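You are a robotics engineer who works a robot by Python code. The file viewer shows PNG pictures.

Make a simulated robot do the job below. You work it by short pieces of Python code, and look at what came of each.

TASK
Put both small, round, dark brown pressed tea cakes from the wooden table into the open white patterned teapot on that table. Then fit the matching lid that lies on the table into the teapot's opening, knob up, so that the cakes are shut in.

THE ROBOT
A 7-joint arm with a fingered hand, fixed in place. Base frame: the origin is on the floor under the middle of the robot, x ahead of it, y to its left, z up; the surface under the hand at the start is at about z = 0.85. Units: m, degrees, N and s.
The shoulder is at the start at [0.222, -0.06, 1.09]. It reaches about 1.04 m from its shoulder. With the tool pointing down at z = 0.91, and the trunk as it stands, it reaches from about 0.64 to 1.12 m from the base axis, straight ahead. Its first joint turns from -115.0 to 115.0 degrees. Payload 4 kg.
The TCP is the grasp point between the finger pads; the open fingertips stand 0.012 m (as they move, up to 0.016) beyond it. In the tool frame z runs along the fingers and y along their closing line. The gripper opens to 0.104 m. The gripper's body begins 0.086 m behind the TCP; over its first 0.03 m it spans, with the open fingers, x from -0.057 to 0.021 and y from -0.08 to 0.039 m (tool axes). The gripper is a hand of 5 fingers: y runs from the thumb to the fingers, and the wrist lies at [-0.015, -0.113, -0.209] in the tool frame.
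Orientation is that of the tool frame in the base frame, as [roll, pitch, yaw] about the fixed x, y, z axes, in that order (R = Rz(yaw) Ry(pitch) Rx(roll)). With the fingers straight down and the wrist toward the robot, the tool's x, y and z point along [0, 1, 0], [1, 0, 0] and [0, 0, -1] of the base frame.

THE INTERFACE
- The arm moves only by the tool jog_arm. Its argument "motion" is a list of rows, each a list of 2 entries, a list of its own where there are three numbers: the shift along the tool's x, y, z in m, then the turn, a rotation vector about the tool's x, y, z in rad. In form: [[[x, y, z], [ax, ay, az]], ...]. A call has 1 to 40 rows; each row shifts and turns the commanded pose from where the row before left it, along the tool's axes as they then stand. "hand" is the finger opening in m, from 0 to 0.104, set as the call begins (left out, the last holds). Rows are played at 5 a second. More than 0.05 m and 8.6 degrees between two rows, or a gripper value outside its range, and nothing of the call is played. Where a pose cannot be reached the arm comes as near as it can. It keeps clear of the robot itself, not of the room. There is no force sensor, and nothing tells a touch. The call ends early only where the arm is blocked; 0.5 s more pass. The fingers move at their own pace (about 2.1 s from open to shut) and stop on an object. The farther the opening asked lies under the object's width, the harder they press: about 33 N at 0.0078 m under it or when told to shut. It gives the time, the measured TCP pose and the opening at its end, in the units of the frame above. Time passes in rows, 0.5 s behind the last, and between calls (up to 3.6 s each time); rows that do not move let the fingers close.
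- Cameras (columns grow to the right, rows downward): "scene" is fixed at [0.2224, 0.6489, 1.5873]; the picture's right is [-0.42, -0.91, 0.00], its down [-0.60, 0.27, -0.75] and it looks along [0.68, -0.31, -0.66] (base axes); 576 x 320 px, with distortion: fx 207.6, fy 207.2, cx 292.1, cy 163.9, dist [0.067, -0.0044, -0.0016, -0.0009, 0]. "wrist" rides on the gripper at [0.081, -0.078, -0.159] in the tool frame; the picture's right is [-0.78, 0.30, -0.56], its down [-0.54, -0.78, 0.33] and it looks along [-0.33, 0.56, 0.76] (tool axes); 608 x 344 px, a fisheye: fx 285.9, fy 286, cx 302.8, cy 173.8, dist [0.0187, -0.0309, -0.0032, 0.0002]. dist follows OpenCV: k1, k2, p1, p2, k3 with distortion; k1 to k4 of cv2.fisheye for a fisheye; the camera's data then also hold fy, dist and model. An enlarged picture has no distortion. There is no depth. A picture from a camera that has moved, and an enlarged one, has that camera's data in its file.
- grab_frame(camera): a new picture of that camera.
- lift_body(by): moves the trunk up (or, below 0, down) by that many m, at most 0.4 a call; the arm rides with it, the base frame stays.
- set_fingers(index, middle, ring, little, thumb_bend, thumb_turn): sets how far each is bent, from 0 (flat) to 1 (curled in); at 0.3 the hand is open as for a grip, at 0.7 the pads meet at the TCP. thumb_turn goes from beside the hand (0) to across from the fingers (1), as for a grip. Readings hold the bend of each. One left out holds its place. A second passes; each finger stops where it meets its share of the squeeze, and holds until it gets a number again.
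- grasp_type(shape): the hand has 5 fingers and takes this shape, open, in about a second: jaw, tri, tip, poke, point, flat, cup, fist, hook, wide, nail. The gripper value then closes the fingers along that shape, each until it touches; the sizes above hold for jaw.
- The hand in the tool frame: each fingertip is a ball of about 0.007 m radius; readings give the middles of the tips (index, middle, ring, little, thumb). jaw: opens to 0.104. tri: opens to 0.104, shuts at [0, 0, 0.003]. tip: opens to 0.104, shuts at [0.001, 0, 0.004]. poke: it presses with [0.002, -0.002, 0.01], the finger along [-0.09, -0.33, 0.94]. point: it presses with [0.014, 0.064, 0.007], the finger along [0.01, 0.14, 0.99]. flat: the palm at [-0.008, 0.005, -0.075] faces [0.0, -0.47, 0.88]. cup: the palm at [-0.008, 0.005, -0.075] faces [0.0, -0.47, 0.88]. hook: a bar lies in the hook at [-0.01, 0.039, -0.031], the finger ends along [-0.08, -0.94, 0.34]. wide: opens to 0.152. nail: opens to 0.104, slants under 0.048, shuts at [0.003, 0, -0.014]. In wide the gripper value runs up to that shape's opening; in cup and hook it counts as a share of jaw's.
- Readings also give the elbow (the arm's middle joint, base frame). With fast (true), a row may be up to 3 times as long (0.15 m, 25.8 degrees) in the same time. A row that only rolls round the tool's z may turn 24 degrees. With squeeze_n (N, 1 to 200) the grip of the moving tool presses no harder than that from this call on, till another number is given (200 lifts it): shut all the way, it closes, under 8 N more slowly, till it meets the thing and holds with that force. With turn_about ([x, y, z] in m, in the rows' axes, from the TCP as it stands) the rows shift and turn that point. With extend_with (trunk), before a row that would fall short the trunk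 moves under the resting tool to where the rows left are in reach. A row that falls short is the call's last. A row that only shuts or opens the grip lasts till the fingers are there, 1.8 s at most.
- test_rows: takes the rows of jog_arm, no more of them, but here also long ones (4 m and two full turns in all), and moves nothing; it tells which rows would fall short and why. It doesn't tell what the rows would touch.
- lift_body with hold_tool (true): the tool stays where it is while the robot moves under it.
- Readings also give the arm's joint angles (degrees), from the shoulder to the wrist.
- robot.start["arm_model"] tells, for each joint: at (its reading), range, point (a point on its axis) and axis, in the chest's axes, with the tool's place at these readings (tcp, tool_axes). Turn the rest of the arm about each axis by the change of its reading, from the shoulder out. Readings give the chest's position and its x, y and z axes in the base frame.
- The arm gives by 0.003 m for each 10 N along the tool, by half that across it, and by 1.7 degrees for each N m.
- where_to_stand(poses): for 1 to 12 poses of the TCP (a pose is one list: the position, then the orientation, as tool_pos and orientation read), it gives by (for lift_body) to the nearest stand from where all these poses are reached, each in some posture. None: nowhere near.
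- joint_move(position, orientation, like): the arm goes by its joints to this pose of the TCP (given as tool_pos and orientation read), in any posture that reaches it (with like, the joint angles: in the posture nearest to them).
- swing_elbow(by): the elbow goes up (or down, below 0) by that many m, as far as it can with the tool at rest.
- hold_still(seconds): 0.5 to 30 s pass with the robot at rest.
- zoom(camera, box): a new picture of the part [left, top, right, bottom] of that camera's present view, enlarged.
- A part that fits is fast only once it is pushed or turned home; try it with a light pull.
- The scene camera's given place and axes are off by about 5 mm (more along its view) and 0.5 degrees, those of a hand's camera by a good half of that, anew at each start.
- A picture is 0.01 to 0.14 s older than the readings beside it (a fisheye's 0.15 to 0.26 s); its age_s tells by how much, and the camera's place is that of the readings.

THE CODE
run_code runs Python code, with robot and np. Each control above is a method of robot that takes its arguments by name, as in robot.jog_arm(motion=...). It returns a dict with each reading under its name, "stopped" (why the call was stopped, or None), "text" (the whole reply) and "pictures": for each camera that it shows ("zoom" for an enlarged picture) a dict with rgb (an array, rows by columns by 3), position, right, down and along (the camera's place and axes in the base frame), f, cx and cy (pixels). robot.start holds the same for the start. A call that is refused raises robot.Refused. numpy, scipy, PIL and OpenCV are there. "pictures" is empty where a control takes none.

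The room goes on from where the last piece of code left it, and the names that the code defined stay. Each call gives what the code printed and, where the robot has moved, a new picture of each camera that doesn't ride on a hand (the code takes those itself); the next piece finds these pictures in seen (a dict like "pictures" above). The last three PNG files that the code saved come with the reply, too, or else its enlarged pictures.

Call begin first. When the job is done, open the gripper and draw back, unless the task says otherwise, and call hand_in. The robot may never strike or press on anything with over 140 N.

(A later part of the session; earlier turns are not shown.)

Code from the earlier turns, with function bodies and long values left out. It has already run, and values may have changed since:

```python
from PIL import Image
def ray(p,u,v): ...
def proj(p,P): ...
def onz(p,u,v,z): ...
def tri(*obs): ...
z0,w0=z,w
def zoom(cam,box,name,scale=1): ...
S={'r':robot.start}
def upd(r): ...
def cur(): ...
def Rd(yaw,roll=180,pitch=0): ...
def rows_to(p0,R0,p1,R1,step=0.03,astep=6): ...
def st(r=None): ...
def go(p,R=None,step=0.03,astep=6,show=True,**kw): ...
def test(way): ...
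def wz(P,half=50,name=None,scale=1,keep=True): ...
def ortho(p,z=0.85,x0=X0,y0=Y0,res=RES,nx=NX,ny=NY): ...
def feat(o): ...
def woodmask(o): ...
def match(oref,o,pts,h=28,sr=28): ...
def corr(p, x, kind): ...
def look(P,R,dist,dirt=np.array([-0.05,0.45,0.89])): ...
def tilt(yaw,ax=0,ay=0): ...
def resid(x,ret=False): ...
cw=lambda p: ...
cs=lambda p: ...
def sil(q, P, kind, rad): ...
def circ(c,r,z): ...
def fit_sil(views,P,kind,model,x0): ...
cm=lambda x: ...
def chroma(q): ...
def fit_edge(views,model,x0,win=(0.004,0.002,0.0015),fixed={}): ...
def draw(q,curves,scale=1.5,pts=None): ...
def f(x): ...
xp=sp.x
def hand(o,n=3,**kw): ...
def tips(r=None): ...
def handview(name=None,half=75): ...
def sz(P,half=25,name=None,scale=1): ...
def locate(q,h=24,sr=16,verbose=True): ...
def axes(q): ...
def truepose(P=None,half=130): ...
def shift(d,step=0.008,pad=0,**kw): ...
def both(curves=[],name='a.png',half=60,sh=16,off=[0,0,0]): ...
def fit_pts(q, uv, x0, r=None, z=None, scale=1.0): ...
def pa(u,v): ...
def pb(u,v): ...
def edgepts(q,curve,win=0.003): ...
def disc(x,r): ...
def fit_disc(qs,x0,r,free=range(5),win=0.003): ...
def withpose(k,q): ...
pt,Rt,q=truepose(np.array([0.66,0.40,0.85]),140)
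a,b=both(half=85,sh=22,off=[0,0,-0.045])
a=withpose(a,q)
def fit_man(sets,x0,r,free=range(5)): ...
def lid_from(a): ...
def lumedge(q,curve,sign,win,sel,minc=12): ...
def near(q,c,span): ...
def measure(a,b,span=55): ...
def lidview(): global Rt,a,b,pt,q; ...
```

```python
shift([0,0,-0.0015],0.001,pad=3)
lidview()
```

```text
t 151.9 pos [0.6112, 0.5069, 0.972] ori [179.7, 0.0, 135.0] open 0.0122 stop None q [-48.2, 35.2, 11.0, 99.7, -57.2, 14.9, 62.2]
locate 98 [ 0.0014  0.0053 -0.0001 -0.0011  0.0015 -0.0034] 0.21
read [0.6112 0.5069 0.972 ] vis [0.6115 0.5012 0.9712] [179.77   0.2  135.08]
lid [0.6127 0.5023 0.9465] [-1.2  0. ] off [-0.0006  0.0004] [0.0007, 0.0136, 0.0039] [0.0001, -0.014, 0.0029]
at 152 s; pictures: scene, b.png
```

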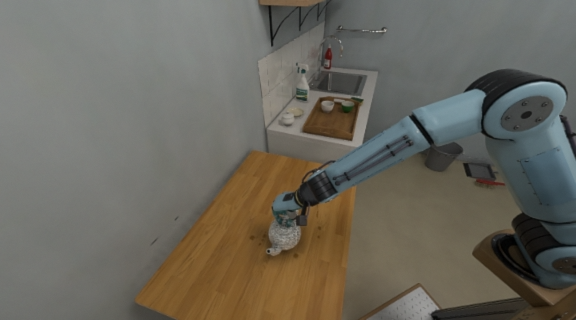

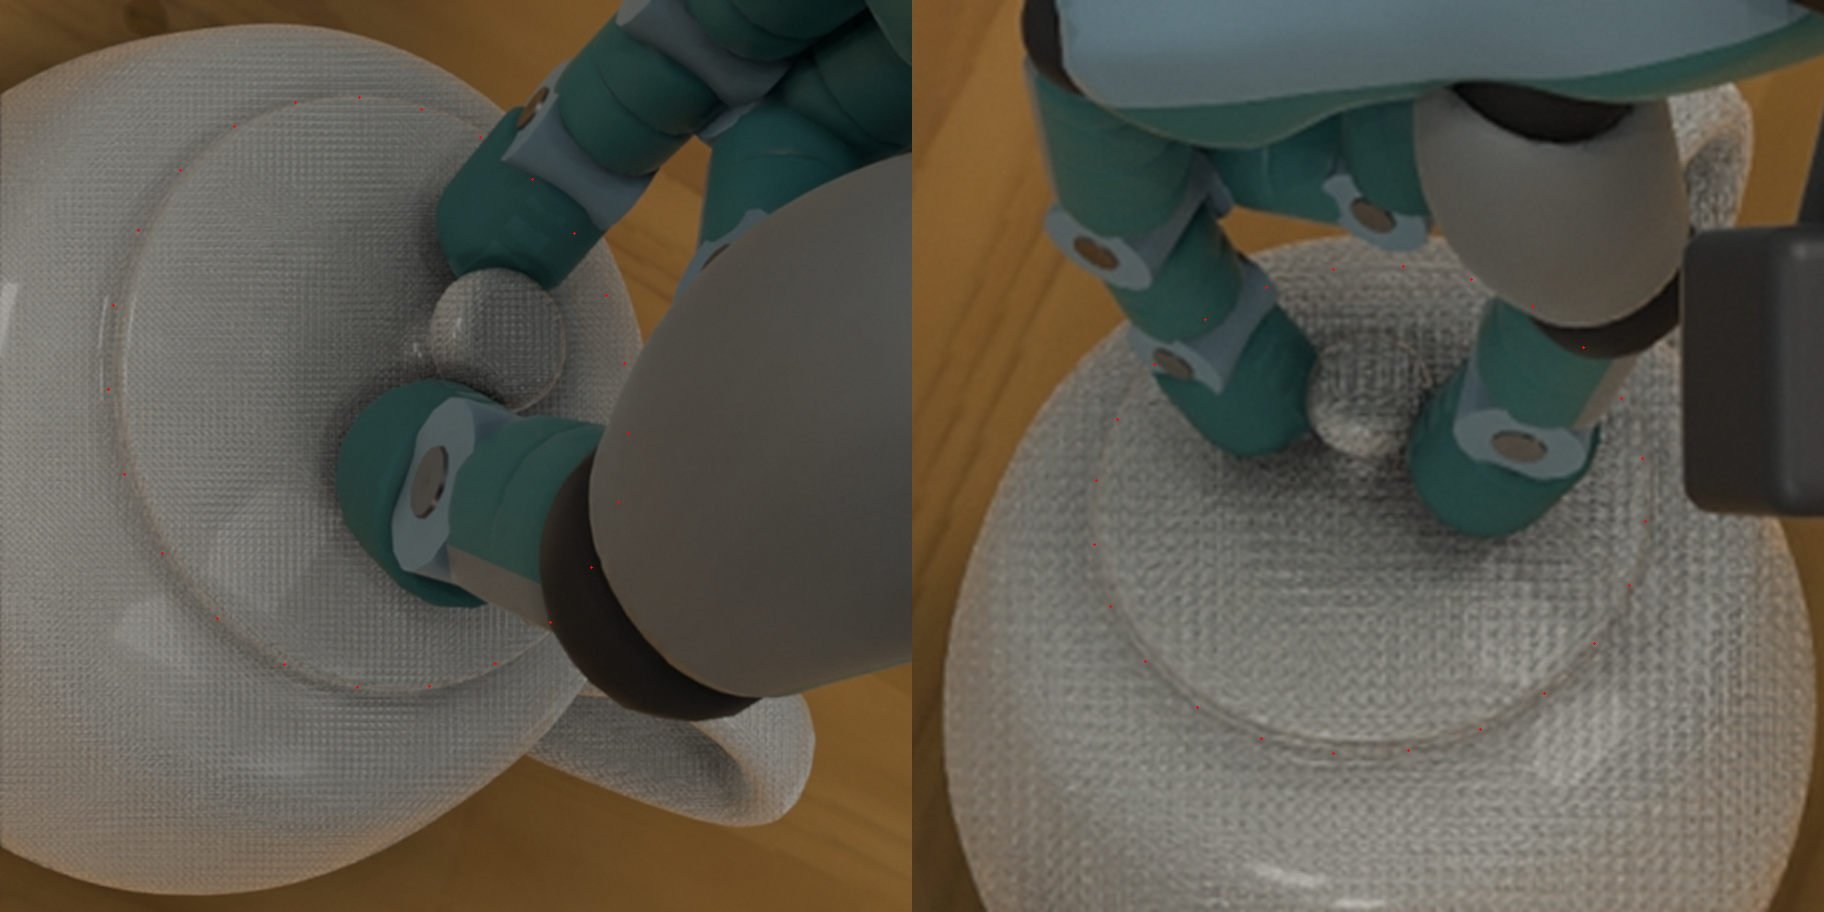

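```python
hand(0.04,8)
shift([0,0,0.03],0.005)
shift([0,0,0.05],0.015)
R=tilt(135,-35,0); P=np.array([0.585,0.425,1.03])
test([(np.array([0.60,0.45,1.06]),Rd(135)),(P,R)])
go([0.60,0.45,1.06],Rd(135)); go(P,R,step=0.02); upd(robot.hold_still(seconds=1))
k1=wz(np.array([xp[0],xp[1],0.95]),55,'a.png',1.6,keep=False)
b=sz(np.array([xp[0],xp[1],0.93]),22,'b.png',2.4)
```

```text
open 0.0389 bend [0.54, 0.93, 0.95, 0.96, 0.55, 1.0] tips [[-0.0005, 0.0265, 0.0041], [-0.0092, -0.0034, -0.047], [-0.0246, -0.0067, -0.055], [-0.0361, -0.008, -0.0625], [0.0004, -0.0279, 0.0025]] None
t 156.5 pos [0.6109, 0.5068, 1.0008] ori [179.7, 0.0, 135.0] open 0.0389 stop None q [-44.6, 33.3, 16.0, 98.6, -53.3, 18.6, 56.8]
t 157.8 pos [0.6107, 0.5083, 1.0508] ori [179.6, -0.1, 134.9] open 0.0389 stop None q [-40.0, 30.5, 22.5, 96.0, -47.1, 24.6, 49.1]
every row is in reach
fingertips at the last pose, as now bent (base frame): [[0.603, 0.441, 1.043], [0.571, 0.396, 1.067], [0.577, 0.38, 1.072], [0.581, 0.368, 1.077], [0.57, 0.409, 1.012]]
t 158.6 pos [0.602, 0.4485, 1.061] ori [-179.9, 0.2, 135.1] open 0.0389 stop None q [-33.4, 24.1, 25.8, 105.3, -46.7, 21.7, 47.9]
t 161.3 pos [0.585, 0.4258, 1.0301] ori [144.9, -0.1, 134.8] open 0.0389 stop None q [-89.7, 28.6, -39.8, 132.9, 3.4, -46.0, 17.4]
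at 162 s; pictures: scene, a.png, b.png
```

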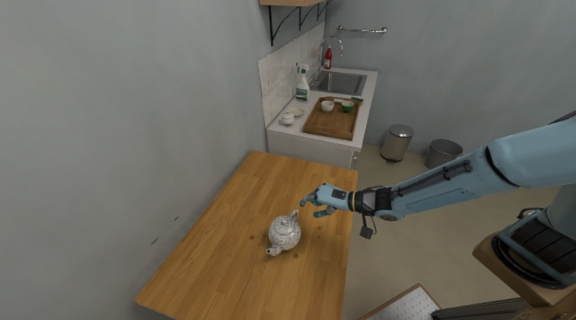

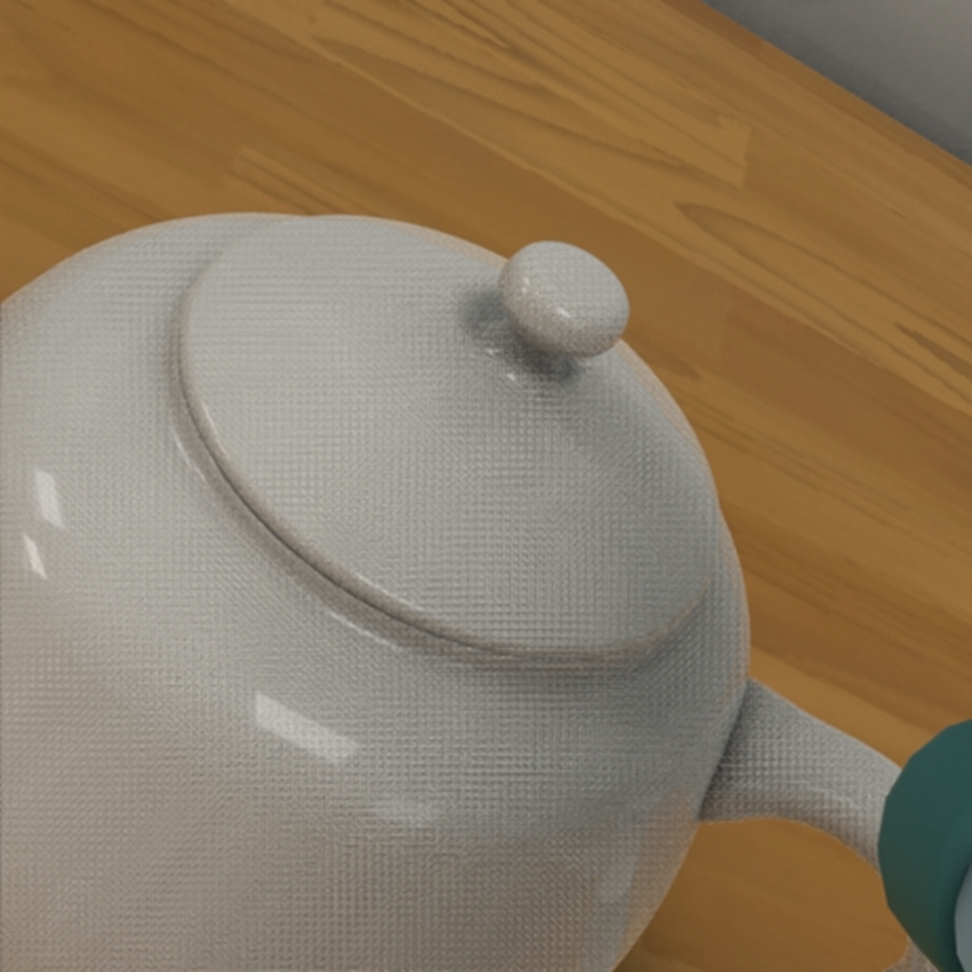

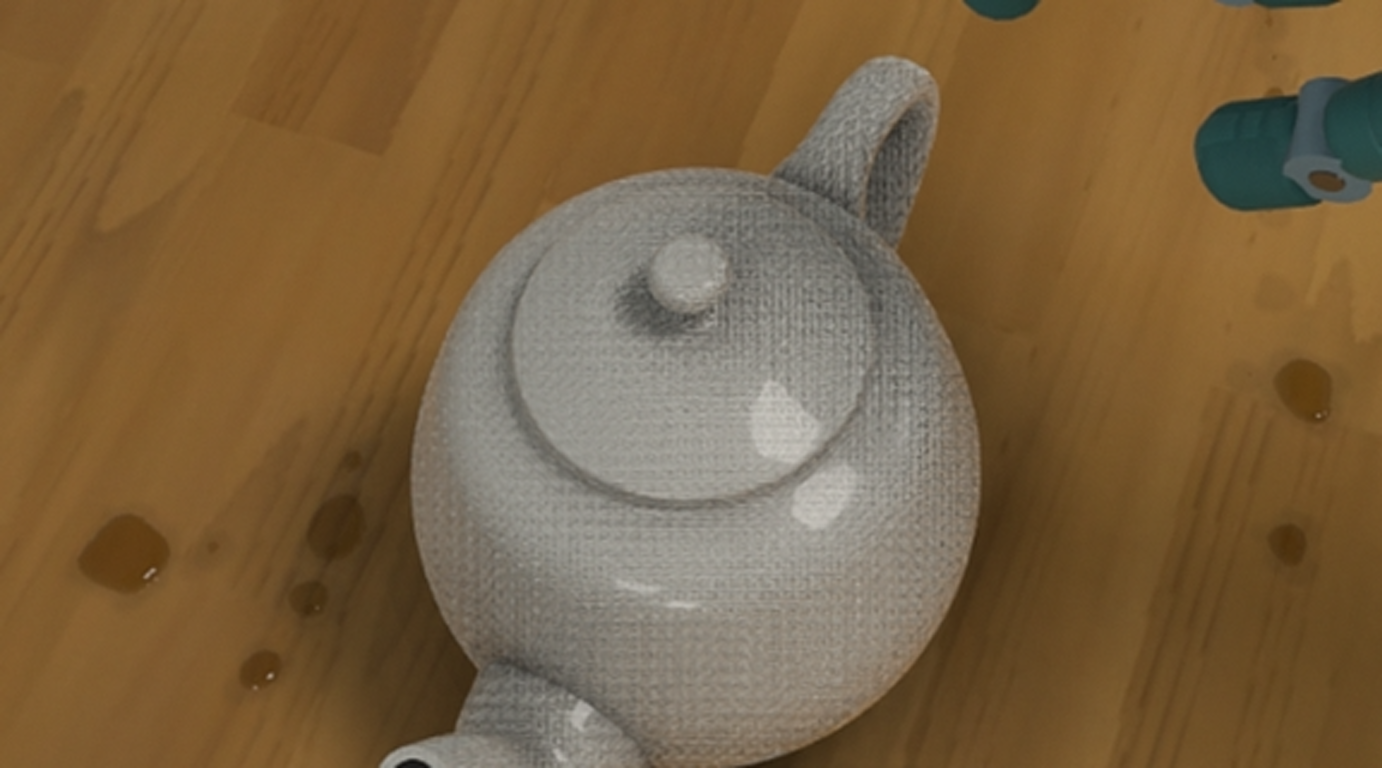

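```python
go([0.62,0.42,1.10],Rd(135))
R=tilt(175,-15,-12); P=np.array([0.69,0.42,1.05]); test([(P,R)])
go(P,R); upd(robot.hold_still(seconds=1))
k2=wz(np.array([xp[0],xp[1],0.95]),55,'a.png',1.6,keep=False)
go([0.66,0.33,1.15],Rd(135))
go([0.62,0.20,1.19],Rd(110),hand=0.104)
upd(robot.hold_still(seconds=2)); st()
zf=robot.zoom(camera='scene',box=[250,170,350,270])['pictures']['zoom']
Image.fromarray(np.hstack([z0['rgb'],zf['rgb']])).resize((1728,480),Image.LANCZOS).save('b.png')
```

```text
t 164.1 pos [0.6201, 0.4206, 1.0998] ori [180.0, -0.1, 134.9] open 0.0389 stop None q [-44.2, 18.2, 6.9, 104.7, -14.9, 20.8, 17.4]
every row is in reach
fingertips at the last pose, as now bent (base frame): [[0.691, 0.446, 1.053], [0.686, 0.403, 1.095], [0.7, 0.396, 1.105], [0.709, 0.392, 1.114], [0.688, 0.393, 1.04]]
t 166.3 pos [0.6884, 0.4177, 1.0495] ori [164.7, 11.8, 173.8] open 0.0389 stop None q [5.7, 41.6, 60.0, 105.8, -22.5, 5.6, -36.2]
t 169.3 pos [0.6601, 0.3266, 1.1483] ori [-179.9, -0.1, 134.8] open 0.0389 stop None q [-10.6, 12.7, 32.8, 106.8, -9.6, 25.7, 2.9]
t 170.8 pos [0.6184, 0.2016, 1.1913] ori [179.9, -0.2, 110.2] open 0.0983 stop None q [-7.5, -6.0, 25.6, 119.1, -10.9, 30.5, 21.4]
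t 172.8 pos [0.6183, 0.2017, 1.1914] ori [180.0, -0.1, 110.2] open 0.1041 stop None q [-7.5, -5.9, 25.6, 119.0, -11.1, 30.6, 21.4]
at 173 s; pictures: scene, a.png, b.png
```

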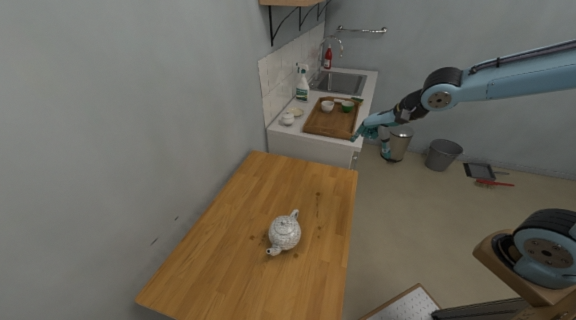

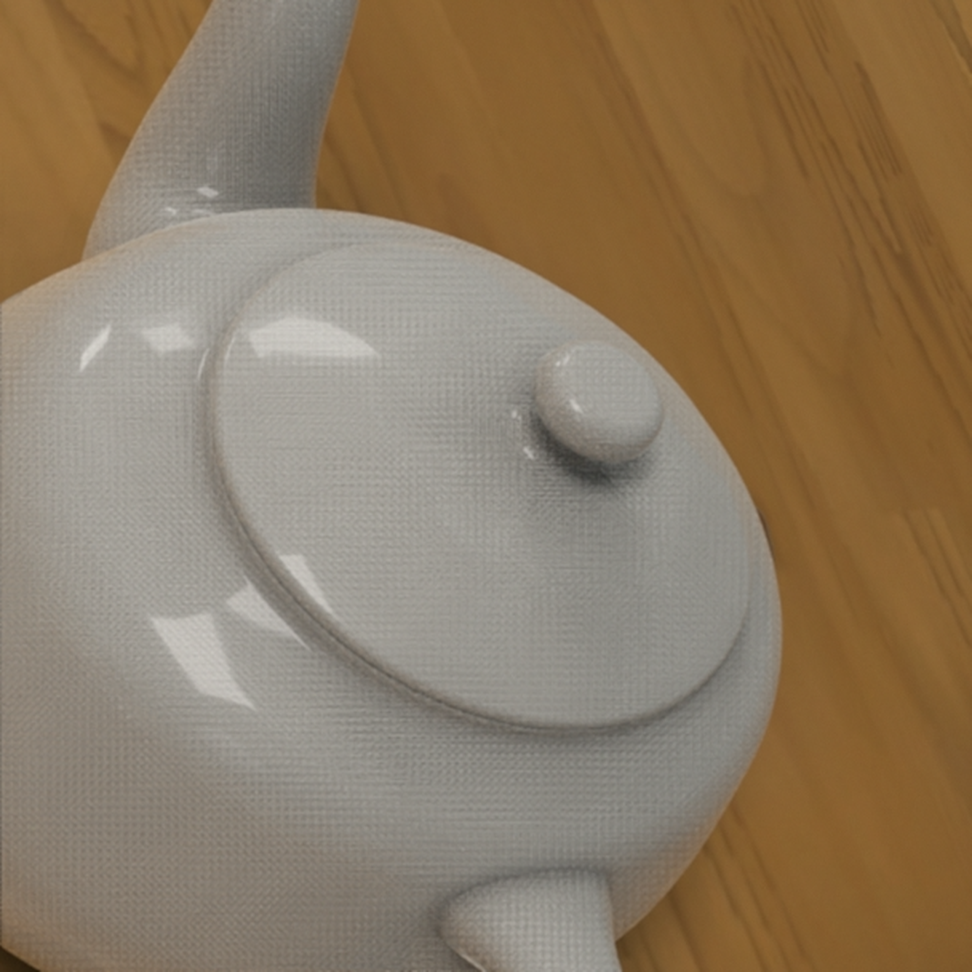

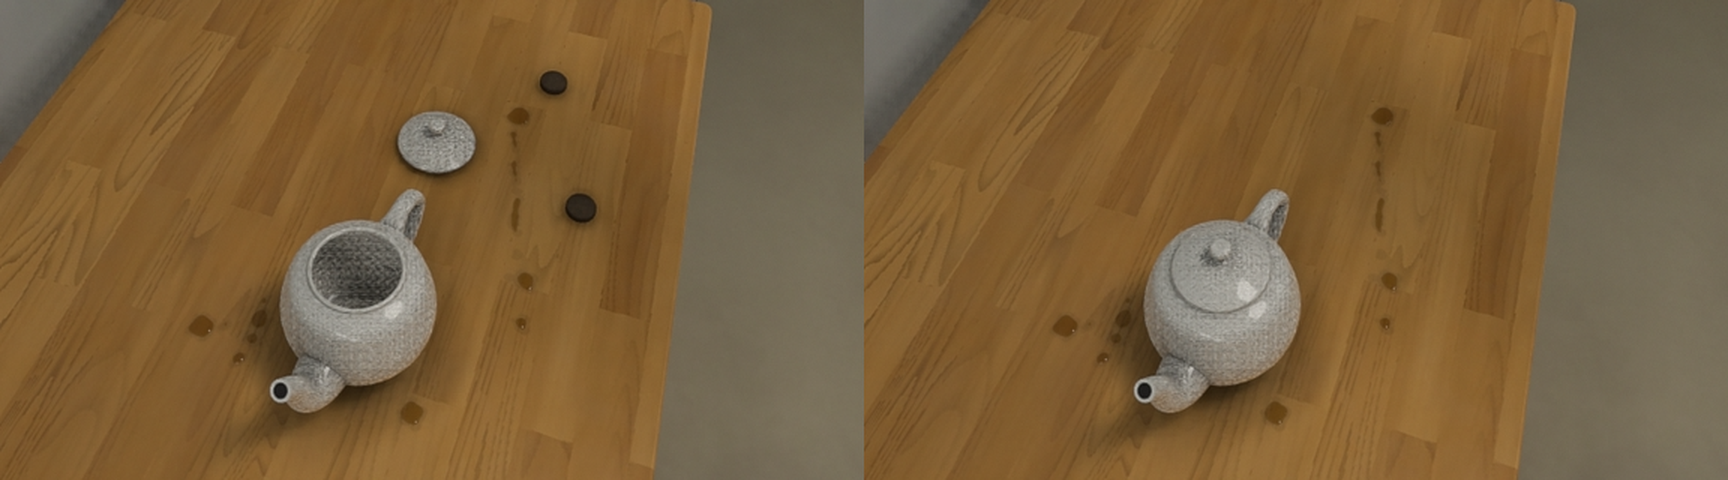

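Request:
hand_in()

```text
Handed in.
```

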